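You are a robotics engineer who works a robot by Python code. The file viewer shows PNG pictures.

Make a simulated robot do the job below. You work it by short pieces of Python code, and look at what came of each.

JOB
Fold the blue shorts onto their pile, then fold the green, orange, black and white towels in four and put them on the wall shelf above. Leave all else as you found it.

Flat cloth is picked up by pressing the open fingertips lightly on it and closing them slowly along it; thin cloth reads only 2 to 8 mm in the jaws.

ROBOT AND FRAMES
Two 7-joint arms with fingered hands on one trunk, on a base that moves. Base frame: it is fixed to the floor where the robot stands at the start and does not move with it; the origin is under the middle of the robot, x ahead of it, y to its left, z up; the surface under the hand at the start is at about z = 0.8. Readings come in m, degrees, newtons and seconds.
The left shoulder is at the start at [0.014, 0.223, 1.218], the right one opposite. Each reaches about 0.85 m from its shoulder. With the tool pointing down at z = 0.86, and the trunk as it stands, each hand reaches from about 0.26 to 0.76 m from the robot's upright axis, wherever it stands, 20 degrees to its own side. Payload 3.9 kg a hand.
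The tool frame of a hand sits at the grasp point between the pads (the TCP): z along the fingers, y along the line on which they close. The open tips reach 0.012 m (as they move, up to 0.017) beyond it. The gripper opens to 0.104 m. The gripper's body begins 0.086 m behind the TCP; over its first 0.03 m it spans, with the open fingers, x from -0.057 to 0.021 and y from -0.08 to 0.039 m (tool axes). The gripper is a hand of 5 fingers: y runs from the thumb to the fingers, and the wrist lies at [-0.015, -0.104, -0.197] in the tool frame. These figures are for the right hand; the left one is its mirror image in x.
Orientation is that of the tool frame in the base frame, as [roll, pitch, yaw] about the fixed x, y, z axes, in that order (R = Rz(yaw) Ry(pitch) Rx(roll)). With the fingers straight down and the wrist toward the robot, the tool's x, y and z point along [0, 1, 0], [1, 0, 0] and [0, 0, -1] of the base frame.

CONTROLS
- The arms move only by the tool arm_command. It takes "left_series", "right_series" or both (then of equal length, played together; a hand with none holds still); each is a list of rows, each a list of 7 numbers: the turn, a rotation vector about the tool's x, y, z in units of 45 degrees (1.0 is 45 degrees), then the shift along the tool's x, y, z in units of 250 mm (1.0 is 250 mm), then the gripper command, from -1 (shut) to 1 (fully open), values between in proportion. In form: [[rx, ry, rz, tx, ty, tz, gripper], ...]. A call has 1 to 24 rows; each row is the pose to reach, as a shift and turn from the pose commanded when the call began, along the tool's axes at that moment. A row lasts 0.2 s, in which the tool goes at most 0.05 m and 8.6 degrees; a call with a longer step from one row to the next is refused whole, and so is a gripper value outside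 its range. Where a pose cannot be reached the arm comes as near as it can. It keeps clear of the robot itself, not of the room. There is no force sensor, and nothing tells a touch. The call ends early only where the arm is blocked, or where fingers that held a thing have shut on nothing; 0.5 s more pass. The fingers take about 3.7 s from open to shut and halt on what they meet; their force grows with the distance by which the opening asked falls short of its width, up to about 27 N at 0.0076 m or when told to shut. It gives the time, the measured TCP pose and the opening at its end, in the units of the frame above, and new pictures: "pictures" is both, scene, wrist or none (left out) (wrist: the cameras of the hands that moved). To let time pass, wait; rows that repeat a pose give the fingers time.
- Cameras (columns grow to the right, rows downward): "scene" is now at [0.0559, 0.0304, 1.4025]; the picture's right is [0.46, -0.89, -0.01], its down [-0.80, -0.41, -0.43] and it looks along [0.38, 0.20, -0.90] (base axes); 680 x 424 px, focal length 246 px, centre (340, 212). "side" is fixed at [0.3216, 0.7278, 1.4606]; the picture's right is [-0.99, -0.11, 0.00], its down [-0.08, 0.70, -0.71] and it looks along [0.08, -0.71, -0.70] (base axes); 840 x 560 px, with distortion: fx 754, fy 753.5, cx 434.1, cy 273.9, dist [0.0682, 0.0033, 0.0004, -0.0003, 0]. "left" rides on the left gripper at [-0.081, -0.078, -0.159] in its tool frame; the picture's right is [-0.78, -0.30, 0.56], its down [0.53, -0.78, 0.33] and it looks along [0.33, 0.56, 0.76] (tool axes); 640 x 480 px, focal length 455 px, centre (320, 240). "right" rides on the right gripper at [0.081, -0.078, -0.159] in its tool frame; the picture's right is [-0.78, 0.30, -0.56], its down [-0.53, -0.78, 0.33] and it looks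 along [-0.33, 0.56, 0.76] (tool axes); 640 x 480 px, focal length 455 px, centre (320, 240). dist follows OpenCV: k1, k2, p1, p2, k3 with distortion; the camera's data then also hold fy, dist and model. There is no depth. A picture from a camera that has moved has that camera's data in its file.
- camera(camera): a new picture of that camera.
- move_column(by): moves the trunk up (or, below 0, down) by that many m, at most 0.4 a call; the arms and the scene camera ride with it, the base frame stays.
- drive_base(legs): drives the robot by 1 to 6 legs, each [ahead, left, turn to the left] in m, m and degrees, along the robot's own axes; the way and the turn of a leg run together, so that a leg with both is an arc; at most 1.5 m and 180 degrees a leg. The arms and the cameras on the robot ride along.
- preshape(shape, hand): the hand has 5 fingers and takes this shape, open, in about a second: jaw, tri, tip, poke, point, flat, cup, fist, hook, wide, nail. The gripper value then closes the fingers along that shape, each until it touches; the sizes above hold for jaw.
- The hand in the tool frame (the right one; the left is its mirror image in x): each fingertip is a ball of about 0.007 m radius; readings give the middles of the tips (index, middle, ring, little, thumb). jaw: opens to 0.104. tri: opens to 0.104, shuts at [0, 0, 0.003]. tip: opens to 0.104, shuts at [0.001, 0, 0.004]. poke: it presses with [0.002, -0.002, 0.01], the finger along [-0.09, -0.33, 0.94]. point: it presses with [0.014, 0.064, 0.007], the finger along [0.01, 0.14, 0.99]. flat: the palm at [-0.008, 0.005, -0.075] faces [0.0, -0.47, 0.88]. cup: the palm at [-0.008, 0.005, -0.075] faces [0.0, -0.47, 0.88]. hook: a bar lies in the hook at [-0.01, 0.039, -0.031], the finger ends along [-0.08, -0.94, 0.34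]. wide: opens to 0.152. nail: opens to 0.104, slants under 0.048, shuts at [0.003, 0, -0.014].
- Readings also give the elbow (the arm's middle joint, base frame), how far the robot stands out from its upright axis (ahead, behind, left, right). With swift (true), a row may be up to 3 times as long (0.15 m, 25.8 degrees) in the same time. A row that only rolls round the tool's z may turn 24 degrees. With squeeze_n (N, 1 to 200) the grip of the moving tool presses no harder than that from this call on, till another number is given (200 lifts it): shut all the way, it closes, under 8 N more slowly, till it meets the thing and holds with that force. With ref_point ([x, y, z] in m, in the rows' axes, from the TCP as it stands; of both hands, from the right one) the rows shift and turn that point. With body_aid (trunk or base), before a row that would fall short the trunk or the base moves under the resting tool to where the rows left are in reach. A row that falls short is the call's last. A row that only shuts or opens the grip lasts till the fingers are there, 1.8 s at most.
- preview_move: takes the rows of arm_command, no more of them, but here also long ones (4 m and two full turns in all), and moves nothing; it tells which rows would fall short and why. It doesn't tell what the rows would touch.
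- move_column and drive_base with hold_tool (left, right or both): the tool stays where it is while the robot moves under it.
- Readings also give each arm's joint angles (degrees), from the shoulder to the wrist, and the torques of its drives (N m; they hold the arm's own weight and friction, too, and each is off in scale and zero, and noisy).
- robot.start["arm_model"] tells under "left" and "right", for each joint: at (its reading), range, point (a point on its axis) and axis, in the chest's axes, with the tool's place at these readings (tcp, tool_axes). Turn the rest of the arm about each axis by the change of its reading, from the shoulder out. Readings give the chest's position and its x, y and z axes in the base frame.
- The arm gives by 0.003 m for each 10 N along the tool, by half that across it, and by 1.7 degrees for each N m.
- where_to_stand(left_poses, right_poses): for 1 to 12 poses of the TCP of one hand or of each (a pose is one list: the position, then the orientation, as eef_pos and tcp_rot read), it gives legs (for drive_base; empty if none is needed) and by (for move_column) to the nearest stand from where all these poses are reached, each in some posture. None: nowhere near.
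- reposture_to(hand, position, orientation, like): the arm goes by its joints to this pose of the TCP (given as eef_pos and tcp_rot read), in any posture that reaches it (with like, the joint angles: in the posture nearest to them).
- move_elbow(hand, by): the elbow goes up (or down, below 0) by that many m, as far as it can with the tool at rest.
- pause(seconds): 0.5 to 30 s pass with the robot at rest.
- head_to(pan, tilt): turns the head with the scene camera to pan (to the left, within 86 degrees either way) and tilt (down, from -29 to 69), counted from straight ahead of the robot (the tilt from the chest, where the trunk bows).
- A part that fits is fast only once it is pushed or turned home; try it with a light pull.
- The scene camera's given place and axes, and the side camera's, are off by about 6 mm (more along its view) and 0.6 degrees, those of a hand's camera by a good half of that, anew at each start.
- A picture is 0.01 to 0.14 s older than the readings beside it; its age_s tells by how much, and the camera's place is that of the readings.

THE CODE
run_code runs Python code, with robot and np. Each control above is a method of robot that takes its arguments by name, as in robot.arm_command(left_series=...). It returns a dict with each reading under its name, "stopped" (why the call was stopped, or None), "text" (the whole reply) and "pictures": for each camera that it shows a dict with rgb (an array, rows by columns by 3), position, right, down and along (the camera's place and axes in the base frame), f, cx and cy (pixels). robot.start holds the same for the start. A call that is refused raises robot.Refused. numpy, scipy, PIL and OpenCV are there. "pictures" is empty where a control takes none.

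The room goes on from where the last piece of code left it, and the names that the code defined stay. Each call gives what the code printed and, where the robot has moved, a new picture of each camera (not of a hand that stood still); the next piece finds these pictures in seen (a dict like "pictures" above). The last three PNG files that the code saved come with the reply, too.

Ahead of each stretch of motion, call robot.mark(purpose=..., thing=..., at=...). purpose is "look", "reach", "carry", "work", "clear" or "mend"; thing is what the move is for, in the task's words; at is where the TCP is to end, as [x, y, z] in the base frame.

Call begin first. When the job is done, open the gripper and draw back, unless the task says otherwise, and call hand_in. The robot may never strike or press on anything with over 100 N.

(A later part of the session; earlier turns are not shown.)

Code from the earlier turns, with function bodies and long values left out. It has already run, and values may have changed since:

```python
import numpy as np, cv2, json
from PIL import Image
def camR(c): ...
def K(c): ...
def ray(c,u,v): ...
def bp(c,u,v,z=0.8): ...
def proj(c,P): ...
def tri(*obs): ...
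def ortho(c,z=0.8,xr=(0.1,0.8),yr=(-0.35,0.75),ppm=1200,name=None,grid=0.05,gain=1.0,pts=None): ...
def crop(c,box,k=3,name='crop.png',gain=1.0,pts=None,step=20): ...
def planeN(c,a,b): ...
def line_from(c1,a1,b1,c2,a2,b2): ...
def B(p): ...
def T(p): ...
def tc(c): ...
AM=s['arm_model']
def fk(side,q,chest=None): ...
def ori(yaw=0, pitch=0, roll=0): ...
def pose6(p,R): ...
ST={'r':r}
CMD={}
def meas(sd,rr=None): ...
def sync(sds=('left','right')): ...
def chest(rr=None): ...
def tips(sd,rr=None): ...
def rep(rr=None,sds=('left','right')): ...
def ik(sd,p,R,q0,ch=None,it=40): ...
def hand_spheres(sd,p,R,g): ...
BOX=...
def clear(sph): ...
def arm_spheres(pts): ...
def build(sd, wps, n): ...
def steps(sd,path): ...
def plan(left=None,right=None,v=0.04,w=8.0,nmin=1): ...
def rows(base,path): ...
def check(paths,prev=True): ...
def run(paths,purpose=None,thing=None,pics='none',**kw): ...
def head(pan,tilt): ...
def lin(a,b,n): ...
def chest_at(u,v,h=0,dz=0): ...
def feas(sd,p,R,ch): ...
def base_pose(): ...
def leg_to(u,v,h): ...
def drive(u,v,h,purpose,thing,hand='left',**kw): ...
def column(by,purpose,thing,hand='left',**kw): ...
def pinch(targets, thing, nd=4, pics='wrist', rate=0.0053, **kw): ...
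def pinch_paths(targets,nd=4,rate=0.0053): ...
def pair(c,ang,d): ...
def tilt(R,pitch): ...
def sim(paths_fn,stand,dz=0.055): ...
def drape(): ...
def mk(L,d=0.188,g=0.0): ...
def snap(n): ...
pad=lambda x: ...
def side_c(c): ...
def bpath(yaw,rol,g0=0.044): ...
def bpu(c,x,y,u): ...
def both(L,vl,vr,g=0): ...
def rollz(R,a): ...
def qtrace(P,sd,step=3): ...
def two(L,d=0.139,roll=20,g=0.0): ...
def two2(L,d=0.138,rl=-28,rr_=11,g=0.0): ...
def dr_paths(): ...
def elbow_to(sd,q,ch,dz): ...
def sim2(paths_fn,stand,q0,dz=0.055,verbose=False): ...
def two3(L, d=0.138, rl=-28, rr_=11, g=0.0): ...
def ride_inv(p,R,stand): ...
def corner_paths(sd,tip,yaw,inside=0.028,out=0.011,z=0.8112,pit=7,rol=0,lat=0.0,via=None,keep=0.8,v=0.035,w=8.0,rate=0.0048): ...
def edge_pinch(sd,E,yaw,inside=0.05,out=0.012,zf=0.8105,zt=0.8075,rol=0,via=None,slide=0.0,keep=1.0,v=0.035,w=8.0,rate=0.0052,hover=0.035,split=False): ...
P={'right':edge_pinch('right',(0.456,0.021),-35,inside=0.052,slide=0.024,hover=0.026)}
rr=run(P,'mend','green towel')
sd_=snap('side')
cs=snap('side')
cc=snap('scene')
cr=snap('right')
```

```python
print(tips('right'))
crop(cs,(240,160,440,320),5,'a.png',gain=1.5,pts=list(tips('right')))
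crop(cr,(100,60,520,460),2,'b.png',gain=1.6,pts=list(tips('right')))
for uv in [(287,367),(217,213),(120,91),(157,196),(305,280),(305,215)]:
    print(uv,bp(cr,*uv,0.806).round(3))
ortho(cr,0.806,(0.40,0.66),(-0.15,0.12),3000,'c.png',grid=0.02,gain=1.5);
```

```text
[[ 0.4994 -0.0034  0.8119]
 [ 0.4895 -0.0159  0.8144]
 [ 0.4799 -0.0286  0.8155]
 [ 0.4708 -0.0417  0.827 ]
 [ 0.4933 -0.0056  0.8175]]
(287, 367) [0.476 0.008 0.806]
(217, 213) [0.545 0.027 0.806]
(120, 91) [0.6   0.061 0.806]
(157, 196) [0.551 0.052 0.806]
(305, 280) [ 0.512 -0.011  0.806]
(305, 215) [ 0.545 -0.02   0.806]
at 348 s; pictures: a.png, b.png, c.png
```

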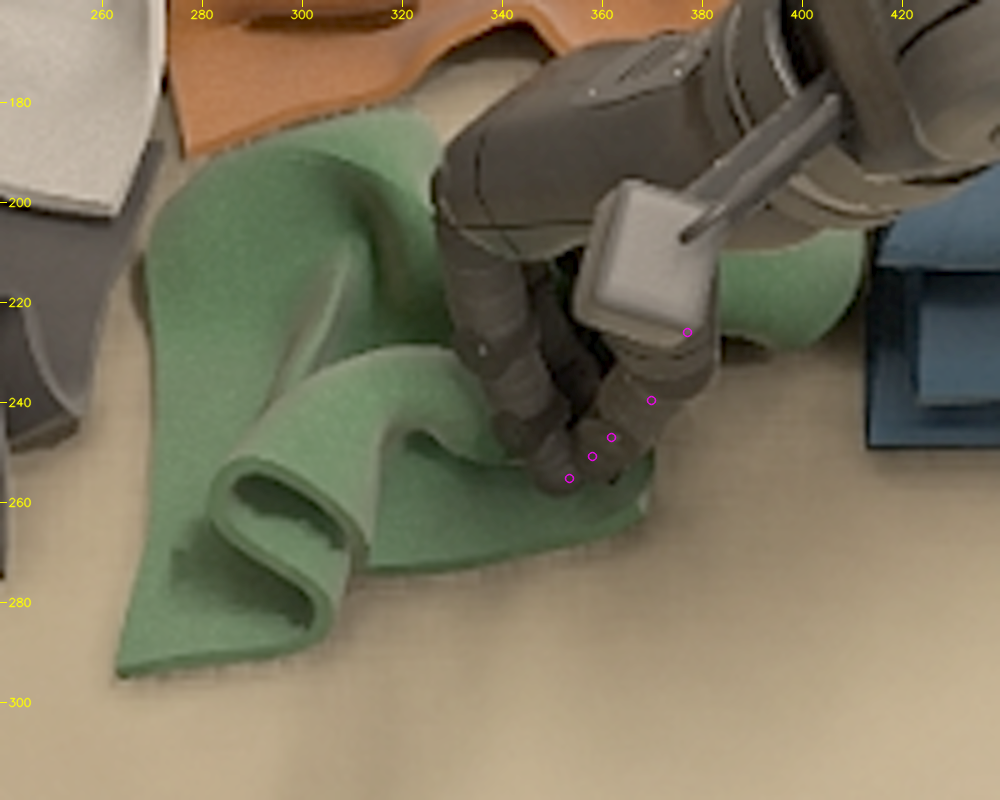

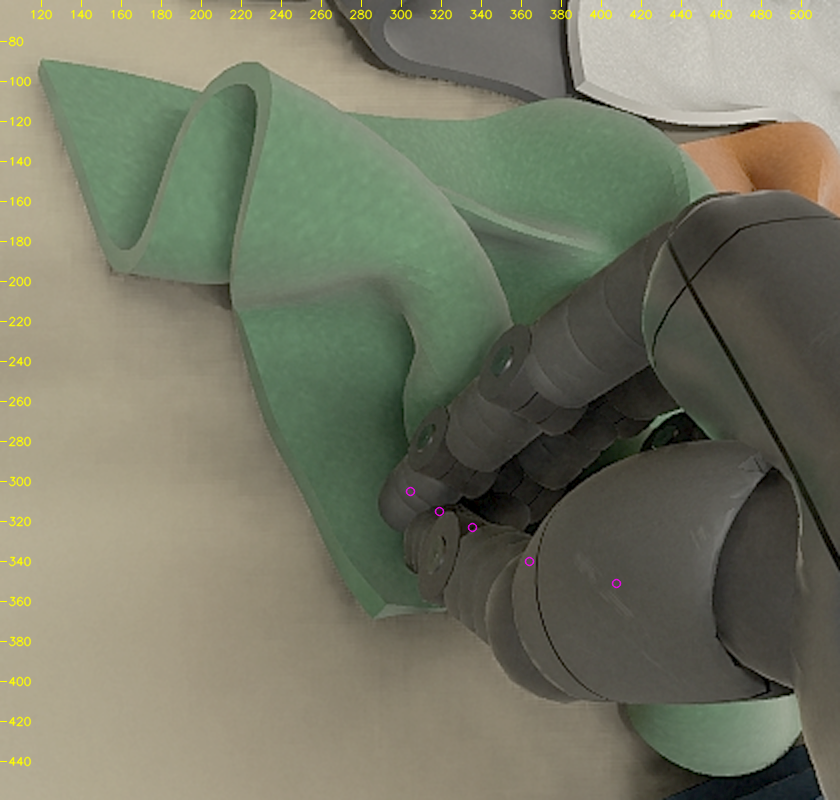

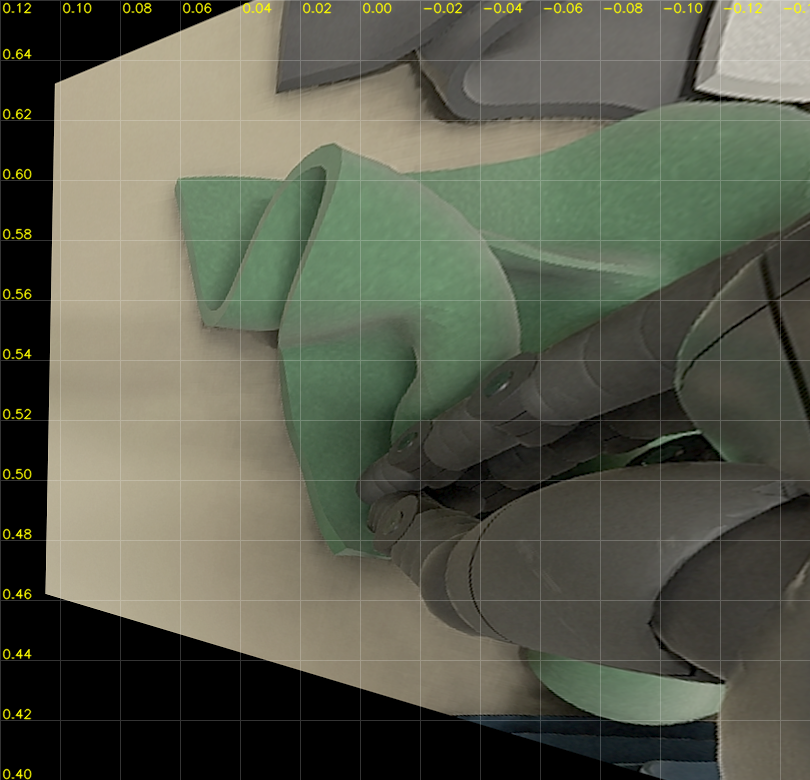

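```python
print(np.array(ST['r']['left_fingertips']));print(np.array(ST['r']['right_fingertips']))
print(AM['right']['range'])
def press_pinch(sd,Th,yaw,span=0.052,z=0.8115,pit=3,rol=0,via=None,hover=0.02,keep=0.0,v=0.035,w=8.0,rate=0.0048,split=False,ze=None):
    # Th: thumb spot on the cloth; fingers land span farther along yaw. keep=+1: fingers stay, -1: thumb stays
    d=np.array([np.cos(np.radians(yaw)),np.sin(np.radians(yaw)),0]);g=span-0.0156;R=ori(yaw,pit,rol)
    dn=np.array([Th[0],Th[1],z])+d*span/2;en=dn+d*keep*g/2
    if ze is not None: en[2]=ze
    H=(dn+[0,0,hover],R,g)
    P1=plan(**{sd:(via or [])+[H]},v=v,w=w,nmin=max(1,int(np.ceil(abs(g-CMD[sd][2])/0.0056))))[sd]
    a=(dn,R,g);b=(en,R,0.0)
    P3=lin(H,(dn+[0,0,0.005],R,g),2)+[a]+lin(a,b,int(np.ceil(g/rate)))+[b]*2
    return (P1,P3) if split else P1+P3
P1,P3=press_pinch('right',(0.484,0.003),3,span=0.053,via=[((0.492,-0.001,0.829),ori(-28,3),0.006)],hover=0.018,split=True)
check({'right':P1+P3});print(len(P1),len(P3))
```

```text
[[-0.0058  0.0319  0.004 ]
 [ 0.0114  0.0315  0.0045]
 [ 0.0263  0.0327  0.0003]
 [ 0.0427  0.0351 -0.012 ]
 [ 0.     -0.0329  0.0033]]
[[ 0.005   0.0077  0.0037]
 [-0.0109  0.0069  0.0011]
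 [-0.0268  0.0065 -0.0001]
 [-0.0427  0.0071 -0.0116]
 [-0.0003  0.0042 -0.0021]]
[[-66.0, 170.0], [-23.0, 147.0], [-147.0, 147.0], [2.0, 144.0], [-164.0, 164.0], [-115.0, 115.0], [-172.0, 172.0]]
right 20 rows ikerr 0.0003 q [ 24.  27. -37.  86.  15. -57.  34.] elbow [ 0.13  -0.16   1.011] {'table': (0.044, 'f'), 'pile': (0.019, 'knuckle')}
preview: every row is in reach
right fingertips at the last pose, as now bent (base frame): [[0.513, 0.07, 0.807], [0.515, 0.053, 0.808], [0.512, 0.036, 0.811], [0.515, 0.021, 0.823], [0.509, 0.063, 0.81]]
7 13
at 348 s; pictures: scene, side
```

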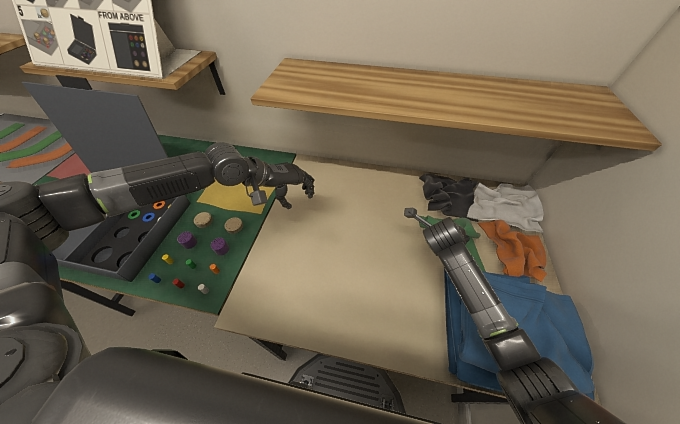

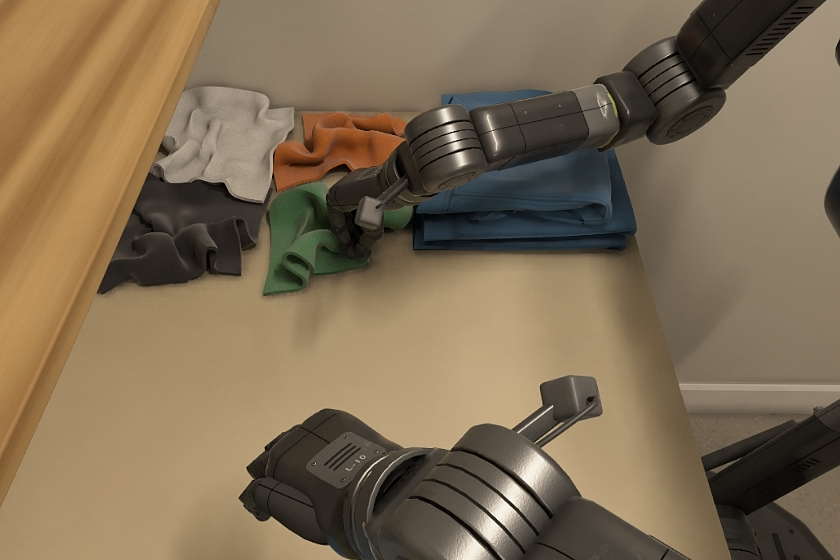

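```python
P1,P3=press_pinch('right',(0.484,0.004),3,span=0.053,pit=1.5,via=[((0.492,-0.001,0.831),ori(-30,3),0.005)],hover=0.020,split=True)
run({'right':P1},'mend','green towel');rep(sds=['right'])
cr=snap('right');cs=snap('side')
tp=tips('right');print(tp)
ortho(cr,0.806,(0.42,0.66),(-0.12,0.12),3000,'c.png',grid=0.02,gain=1.5,pts=list(tp));
```

```text
t 349.8 stopped None base [-0.0154  0.1982] 0.2 chest [-0.046   0.2005  1.2747]
  right p [0.5102 0.0047 0.8317] err [-0.0002 -0.0007  0.0002] rot err 0.2 gap 0.0368 elbow [ 0.1358 -0.164   1.016 ]
    q [25.8, 27.5, -36.5, 89.1, 16.7, -61.6, 32.6] tq [11.33, 3.05, 4.76, 5.96, -0.54, 0.71, 0.02]
[[ 0.5362  0.0122  0.8286]
 [ 0.5368 -0.0051  0.8292]
 [ 0.5379 -0.0214  0.8324]
 [ 0.5403 -0.037   0.8443]
 [ 0.4837  0.0034  0.828 ]]
at 350 s; pictures: scene, right, side, c.png
```

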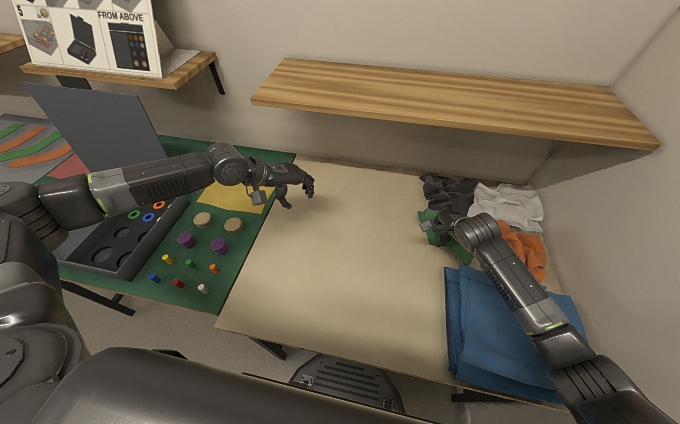

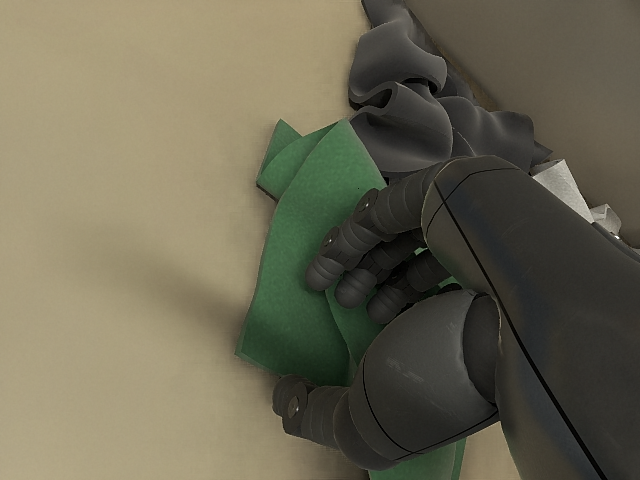

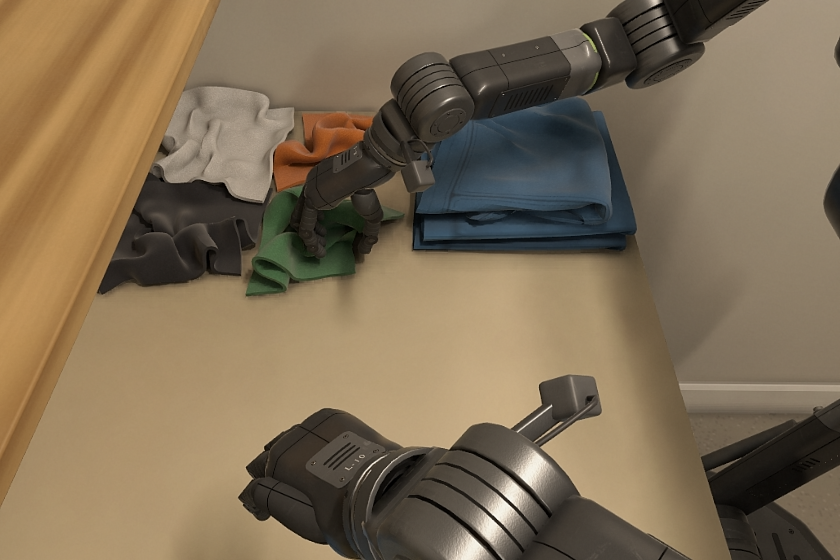

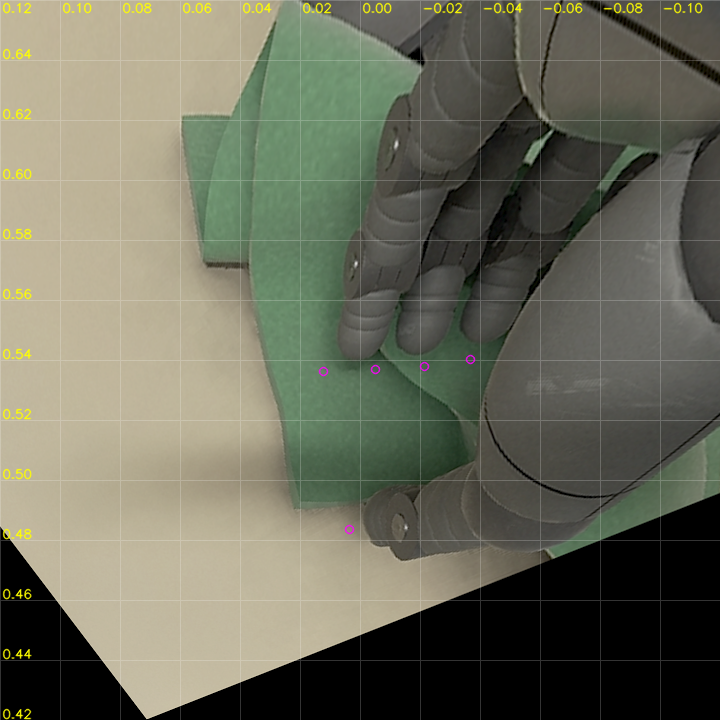

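```python
P1,P3=press_pinch('right',(0.502,0.012),8,span=0.053,pit=1.5,via=[((0.517,0.012,0.838),ori(5,1.5),None)],hover=0.018,split=True)
run({'right':P1+P3},'reach','green towel');rep(sds=['right'])
cr=snap('right');cs=snap('side')
tp=tips('right');print(tp,np.linalg.norm(tp[0]-tp[4]))
crop(cs,(220,160,420,320),5,'a.png',gain=1.5)
crop(cr,(100,60,520,460),2,'b.png',gain=1.6);
```

```text
STOPPED stopped in row 14 (right hand): the held thing left the tool; the commanded pose is now the measured one
t 355.9 stopped stopped in row 14 (right hand): the held thing left the tool; the commanded pose is now the measured one base [-0.0154  0.1982] 0.2 chest [-0.0463  0.2008  1.2747]
  left p [0.4643 0.4188 0.9595] err [-0.0009 -0.0007  0.0004] rot err 0.1 gap 0.0484 elbow [0.1461 0.7038 1.203 ]
    q [63.7, 62.2, -80.6, 103.4, 78.7, -34.3, -5.3] tq [17.51, 5.27, 7.93, 2.24, 0.02, 1.32, 0.06]
  right p [0.5306 0.0143 0.8176] err [ 0.0023 -0.0014  0.0061] rot err 0.9 gap 0.0 elbow [ 0.1511 -0.1537  1.0189]
    q [28.8, 25.6, -38.3, 81.7, 19.9, -55.7, 26.2] tq [10.8, 2.17, 3.77, 4.51, -0.33, 0.53, 0.05]
t 355.9 stopped stopped in row 14 (right hand): the held thing left the tool; the commanded pose is now the measured one base [-0.0154  0.1982] 0.2 chest [-0.0463  0.2008  1.2747]
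  right p [0.5306 0.0143 0.8176] err [0. 0. 0.] rot err 0.0 gap 0.0 elbow [ 0.1511 -0.1537  1.0189]
    q [28.8, 25.6, -38.3, 81.7, 19.9, -55.7, 26.2] tq [10.8, 2.17, 3.77, 4.51, -0.33, 0.53, 0.05]
[[ 0.533   0.0228  0.8129]
 [ 0.5345  0.0057  0.8156]
 [ 0.533  -0.0132  0.8178]
 [ 0.5366 -0.0277  0.8298]
 [ 0.533   0.0141  0.8157]] 0.009110982383914484
at 356 s; pictures: scene, right, side, a.png, b.png
```

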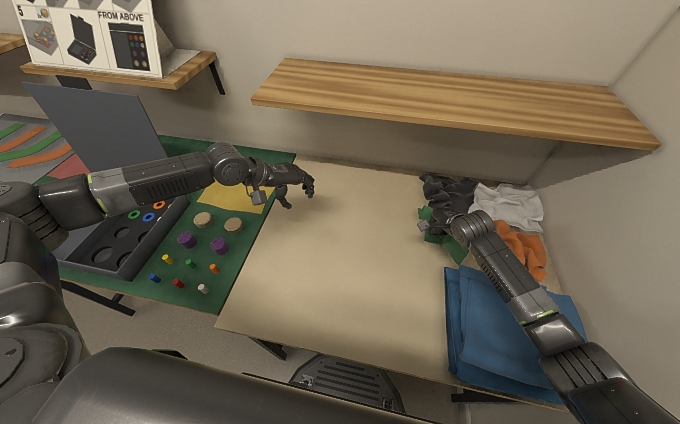

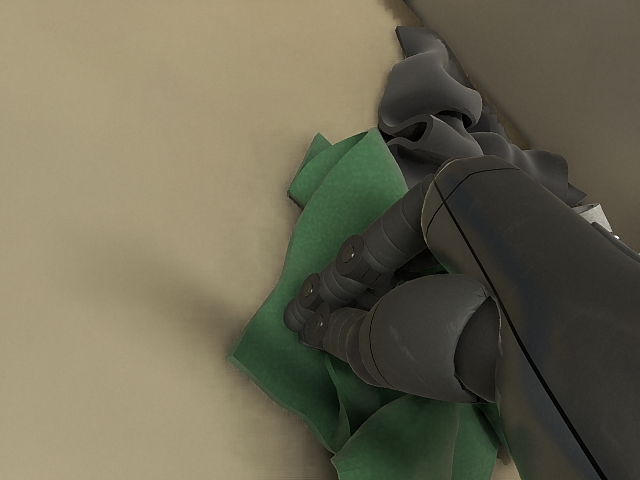

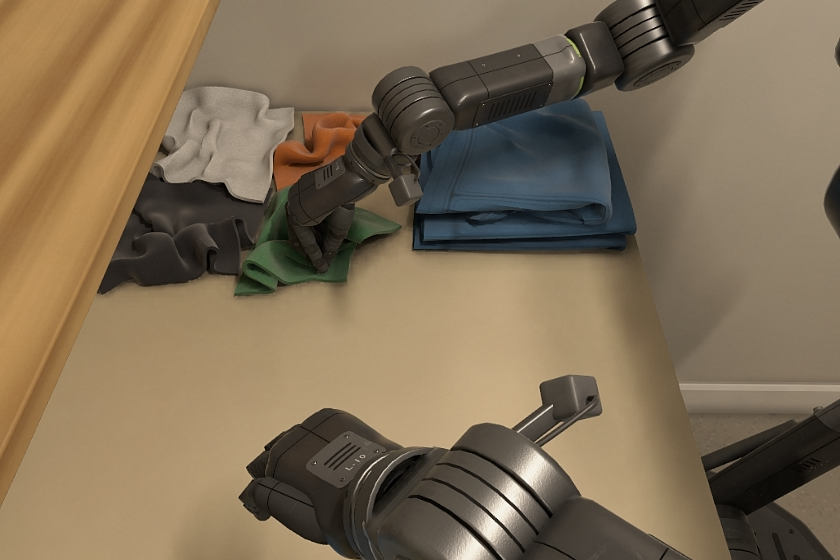

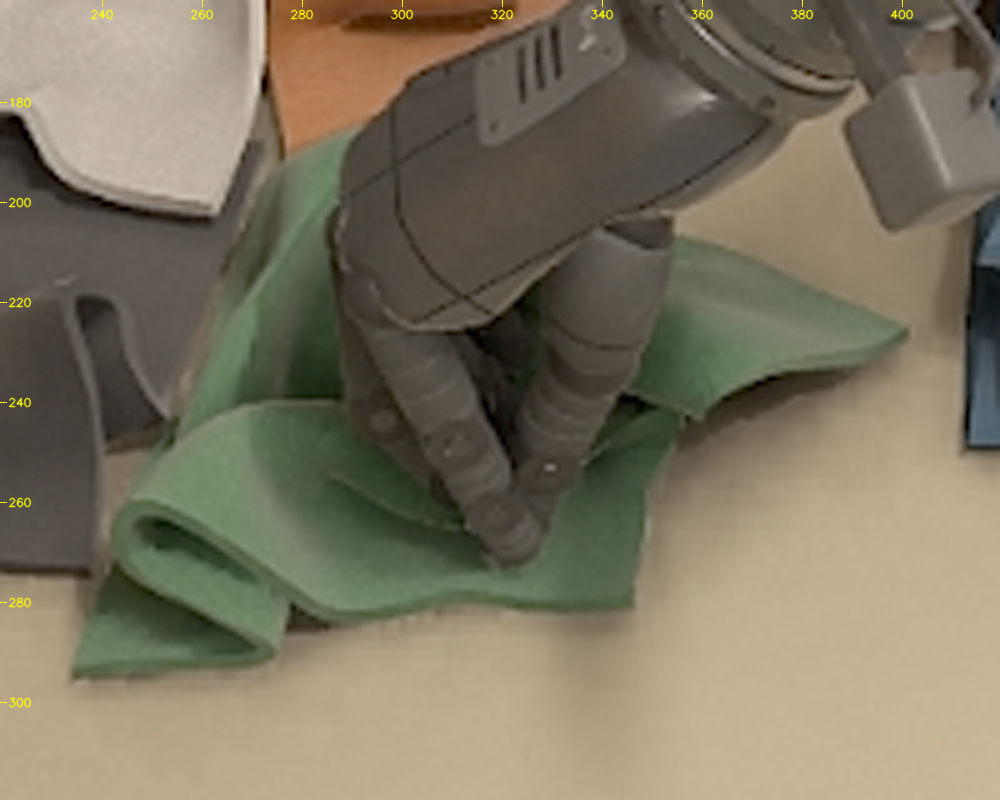

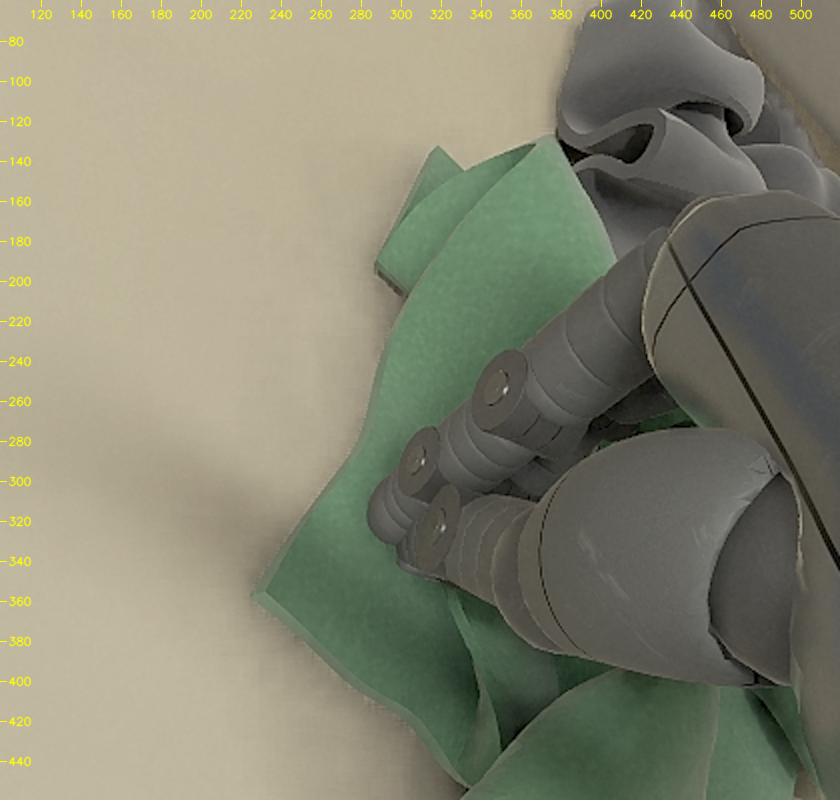

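```python
print(ST['r']['text'][:1500])
print('G1',tri((cr,228,358),(cs,346.5,280.5)))
print('G2',tri((cr,318,133),(cs,234.5,293.5)))
print('pleat top',tri((cr,376,128),(cs,245,262)))
print('near edge kink',tri((cr,333,455),(cs,359,242)))
cc=snap('scene')
crop(cc,(400,170,520,290),7,'a.png',gain=1.5)
ortho(cs,0.806,(0.38,0.70),(-0.2,0.12),2600,'c.png',grid=0.02,gain=1.5);
```

```text
time: 355.9
left_eef_pos: [0.4123, 0.4701, 0.9595]
left_tcp_rot: [171.9, 0.1, 52.1]
left_finger_gap: 0.0484
left_shape: jaw
left_fingertips: [[-0.0058, 0.0319, 0.004], [0.0114, 0.0315, 0.0045], [0.0263, 0.0327, 0.0003], [0.0427, 0.0351, -0.012], [0.0, -0.0329, 0.0033]]
left_joint angles: [63.7, 62.2, -80.6, 103.4, 78.7, -34.3, -5.3]
left_joint torques: [17.51, 5.27, 7.93, 2.24, 0.02, 1.32, 0.06]
left_elbow: [0.063, 0.716, 1.203]
right_eef_pos: [0.5253, 0.0761, 0.8176]
right_tcp_rot: [177.8, 0.5, 104.7]
right_finger_gap: 0.0
right_shape: jaw
right_fingertips: [[0.0081, 0.0034, 0.0048], [-0.009, 0.0026, 0.0022], [-0.0276, -0.0014, 0.0], [-0.0425, 0.0006, -0.0118], [-0.0005, 0.0023, 0.002]]
right_joint angles: [28.8, 25.6, -38.3, 81.7, 19.9, -55.7, 26.2]
right_joint torques: [10.8, 2.17, 3.77, 4.51, -0.33, 0.53, 0.05]
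right_elbow: [0.168, -0.135, 1.0189]
right joints allow a turn about the tool's z of: [120.0, -90.0]
trunk travel left (down, up): [-0.389, 0.002]
robot x, y, heading: [-0.0384, 0.1951, 6.9]
stands out: [0.59, 0.3, 0.58, 0.43]
chest position: [-0.0694, 0.194, 1.2747]
chest axes: [[0.9932, 0.1166, -0.0011], [-0.1166, 0.9932, -0.0009], [0.001, 0.001, 1.0]]
head pan, tilt: [11.9, 52.0]
stopped in row 14 (right hand): the held thing left the tool; the commanded pose is now the measured one
G1 (array([0.5041, 0.0341, 0.8035]), [0.0021, 0.0021])
G2 (array([0.6367, 0.057 , 0.8055]), [0.0014, 0.0014])
pleat top (array([0.6204, 0.0425, 0.845 ]), [0.0002, 0.0002])
near edge kink (array([ 0.4907, -0.0152,  0.8219]), [0.0021, 0.0021])
at 358 s; pictures: a.png, c.png
```

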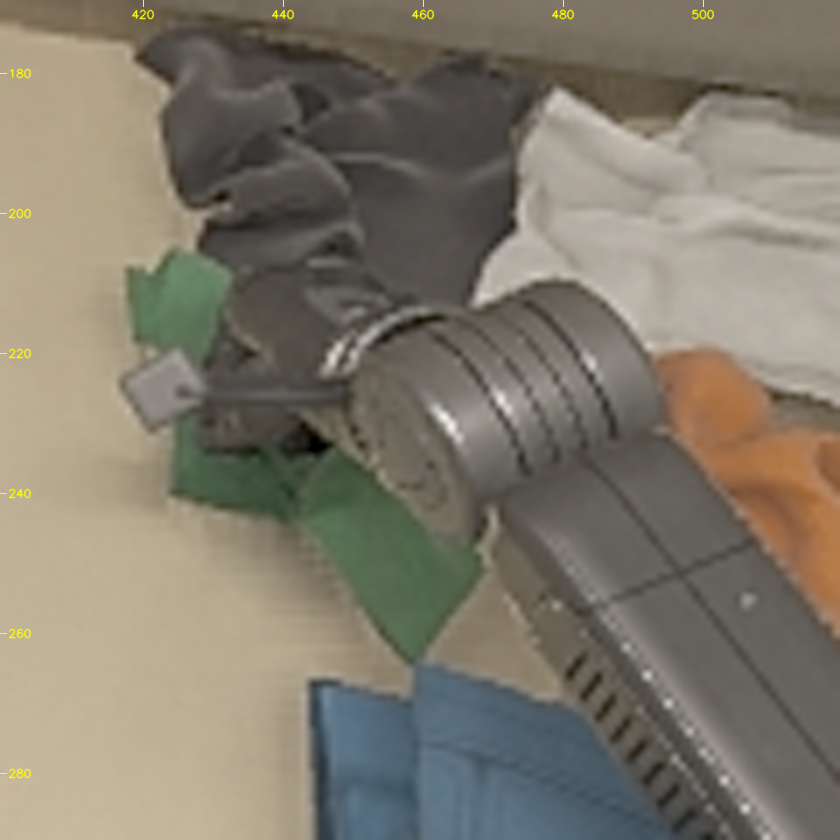

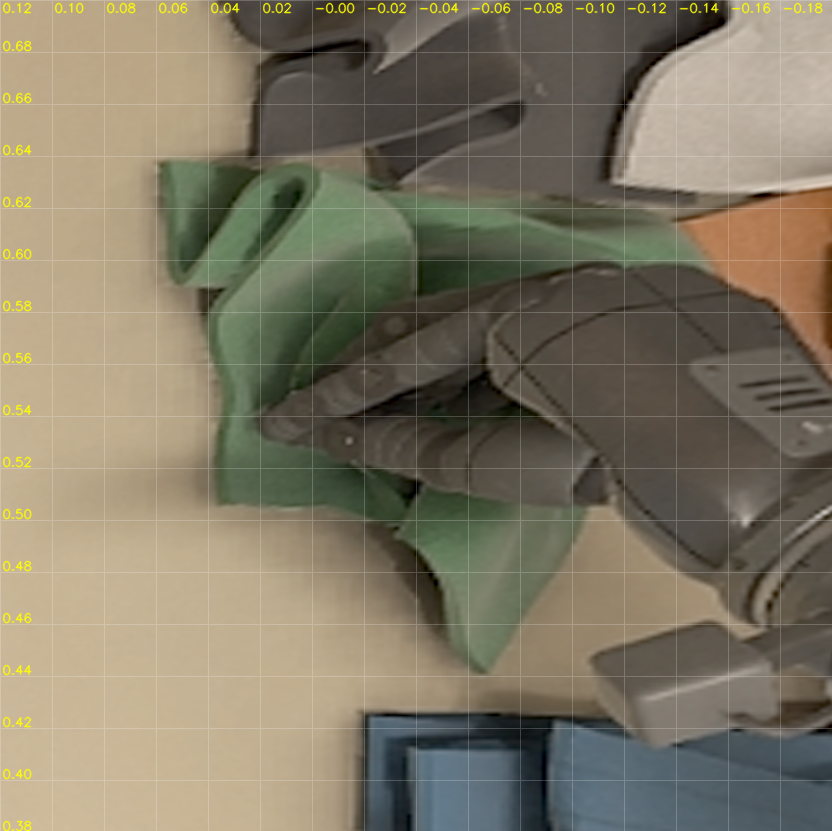

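```python
CMD['right']=(CMD['right'][0],CMD['right'][1],0.0)
P=plan(right=[((0.529,0.017,0.845),ori(7,2),0.004,0.25),((0.533,0.024,0.852),ori(5,2),0.066,1.0)],nmin=12)
run(P,'mend','green towel');rep(sds=['right'])
cr=snap('right');cs=snap('side')
tp=tips('right');print(tp)
ortho(cr,0.806,(0.42,0.66),(-0.12,0.12),3000,'c.png',grid=0.02,gain=1.5,pts=list(tp));crop(cs,(220,160,420,320),5,'a.png',gain=1.5);
```

```text
t 361.0 stopped None base [-0.0154  0.1982] 0.2 chest [-0.0458  0.2006  1.2747]
  right p [0.533  0.0244 0.8508] err [-0.      0.0004 -0.0012] rot err 0.4 gap 0.0624 elbow [ 0.1596 -0.1496  1.022 ]
    q [30.5, 24.7, -37.2, 85.9, 18.7, -62.9, 29.5] tq [12.45, 2.48, 4.42, 5.79, -0.43, 0.71, -0.03]
[[ 0.5723  0.0343  0.8479]
 [ 0.574   0.0165  0.8479]
 [ 0.5752 -0.0007  0.8508]
 [ 0.576  -0.0141  0.8632]
 [ 0.4937  0.0198  0.8475]]
at 361 s; pictures: scene, right, side, c.png, a.png
```

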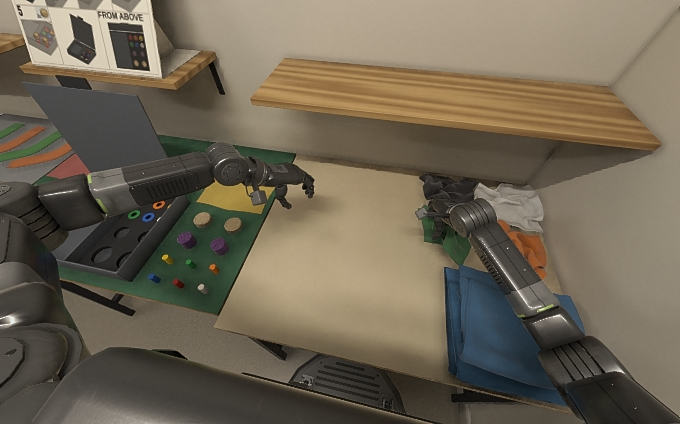

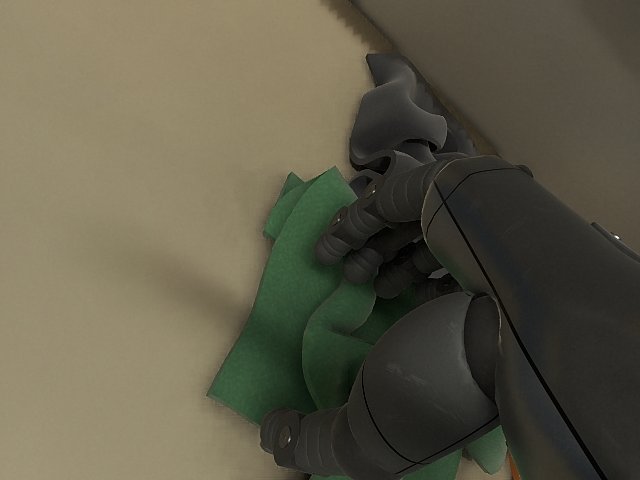

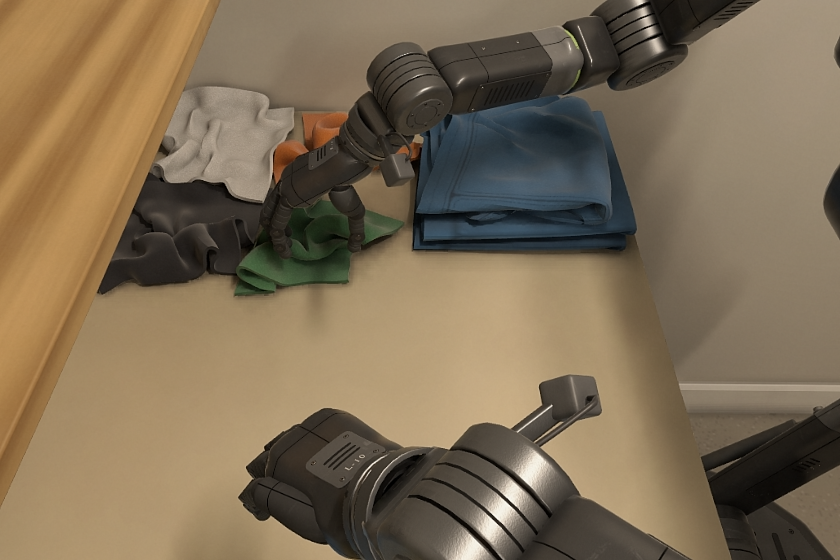

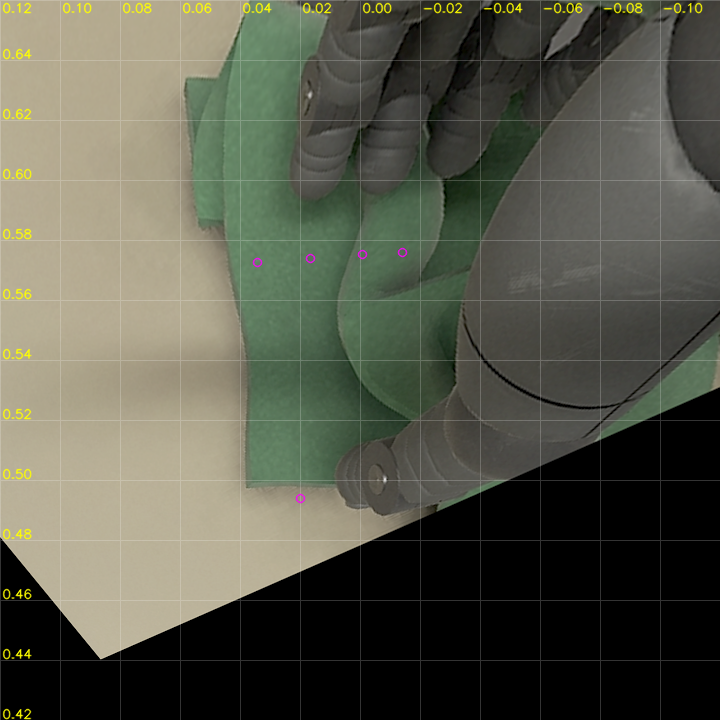

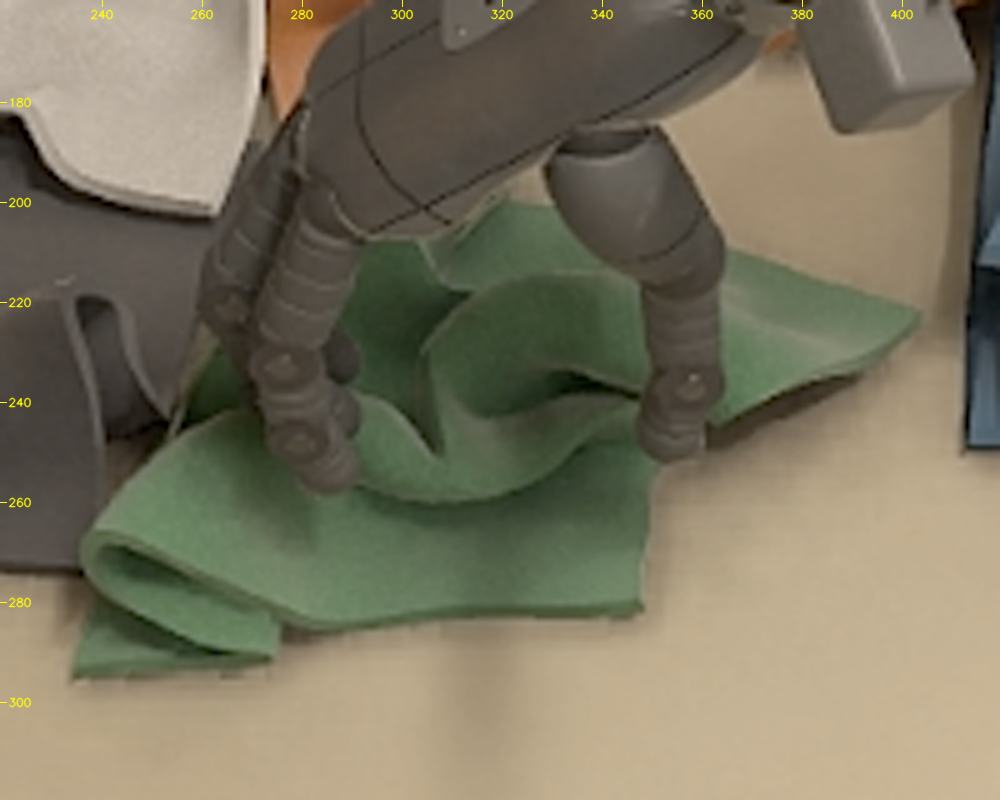

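```python
R=ori(3,1.5,-3);g=0.064
dn=np.array([0.5435,0.0295,0.8115])
a=(dn,R,g)
P=build('right',[(dn+[0,0,0.02],R,g),(dn+[0,0,0.004],R,g)],3)+[a]+lin(a,(dn,R,0.024),8)
run({'right':P},'reach','green towel');rep(sds=['right'])
cr=snap('right');cs=snap('side')
tp=tips('right');print(tp)
crop(cr,(100,60,520,460),2,'b.png',gain=1.6);crop(cs,(220,160,420,320),5,'a.png',gain=1.5);
```

```text
t 366.5 stopped None base [-0.0154  0.1982] 0.2 chest [-0.0464  0.201   1.2747]
  right p [0.5452 0.0309 0.8134] err [0.0017 0.0014 0.0019] rot err 0.3 gap 0.0181 elbow [ 0.1668 -0.1233  1.016 ]
    q [31.1, 20.0, -39.0, 77.1, 11.7, -59.0, 32.0] tq [9.33, 1.77, 2.81, 3.79, 0.06, -0.28, -0.1]
[[ 0.559   0.0375  0.8102]
 [ 0.5626  0.0203  0.811 ]
 [ 0.5595  0.0038  0.8147]
 [ 0.5621 -0.0096  0.8277]
 [ 0.5409  0.0318  0.8134]]
at 367 s; pictures: scene, right, side, b.png, a.png
```

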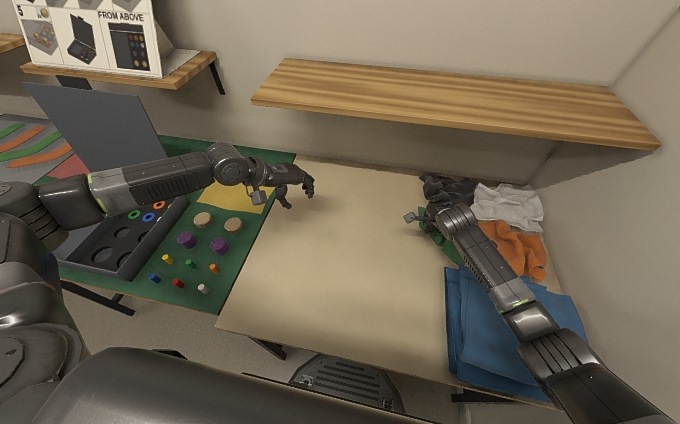

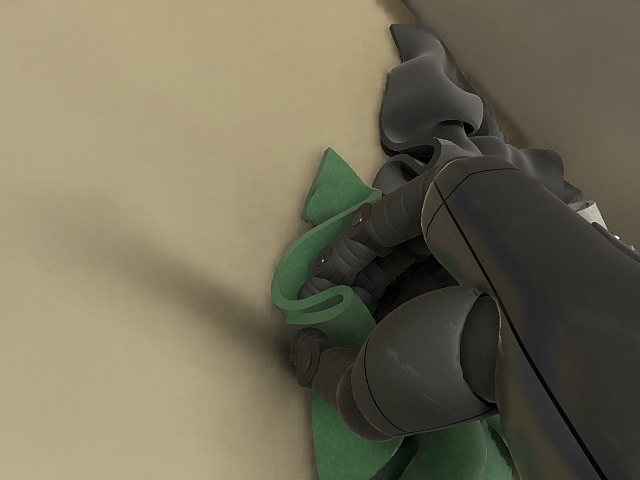

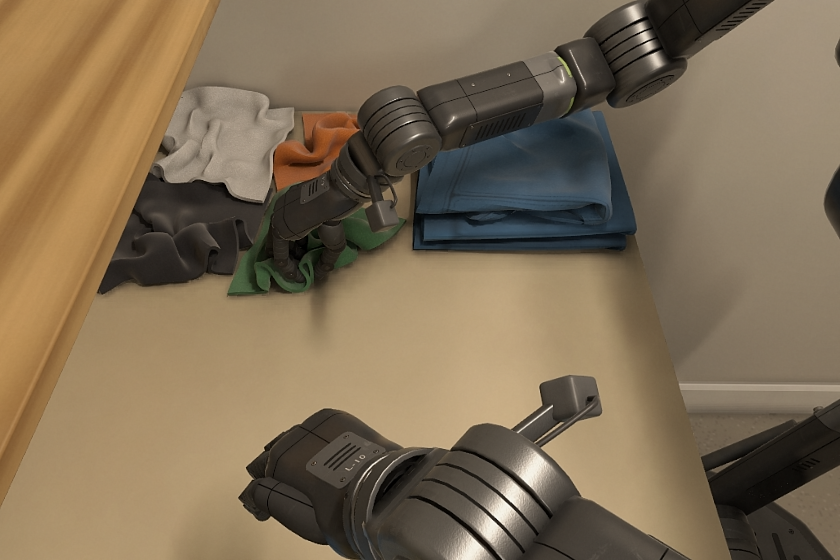

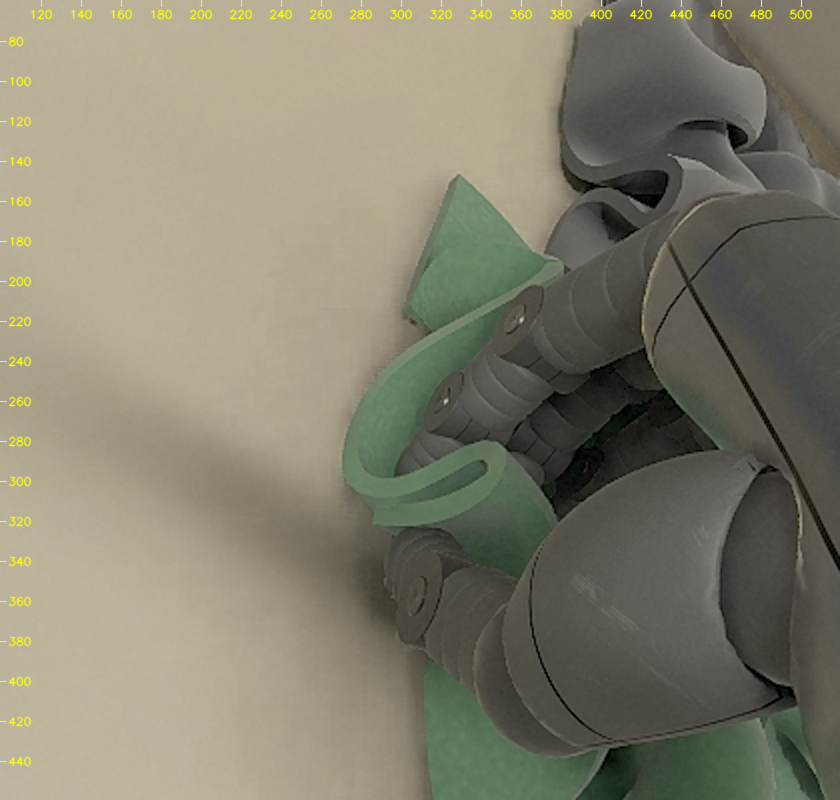

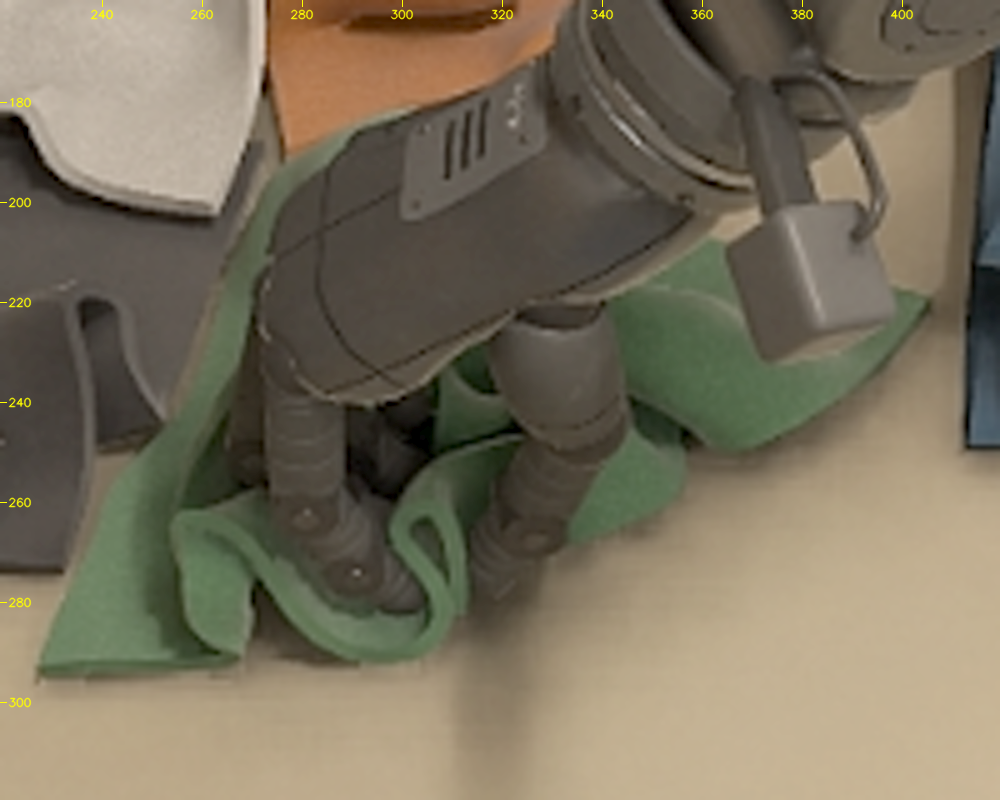

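```python
a=CMD['right'];b=(a[0]+[0,0,0.0015],a[1],0.0)
run({'right':lin(a,b,5)+[b]},'reach','green towel',squeeze_n=12);rep(sds=['right'])
cr=snap('right');cs=snap('side')
tp=tips('right');print(tp)
crop(cr,(100,60,520,460),2,'b.png',gain=1.6);crop(cs,(220,160,420,320),5,'a.png',gain=1.5);
```

```text
t 368.7 stopped None base [-0.0154  0.1982] 0.2 chest [-0.0463  0.201   1.2747]
  right p [0.545  0.0304 0.8144] err [0.0015 0.0009 0.0014] rot err 0.2 gap 0.0095 elbow [ 0.1666 -0.1243  1.016 ]
    q [31.1, 20.1, -39.0, 77.3, 11.9, -59.3, 31.9] tq [10.42, 1.74, 3.06, 3.9, -0.22, 0.03, -0.06]
[[ 0.5554  0.0369  0.8104]
 [ 0.558   0.0195  0.8121]
 [ 0.5548  0.0031  0.8153]
 [ 0.5563 -0.0113  0.8284]
 [ 0.5396  0.0312  0.813 ]]
at 369 s; pictures: scene, right, side, b.png, a.png
```

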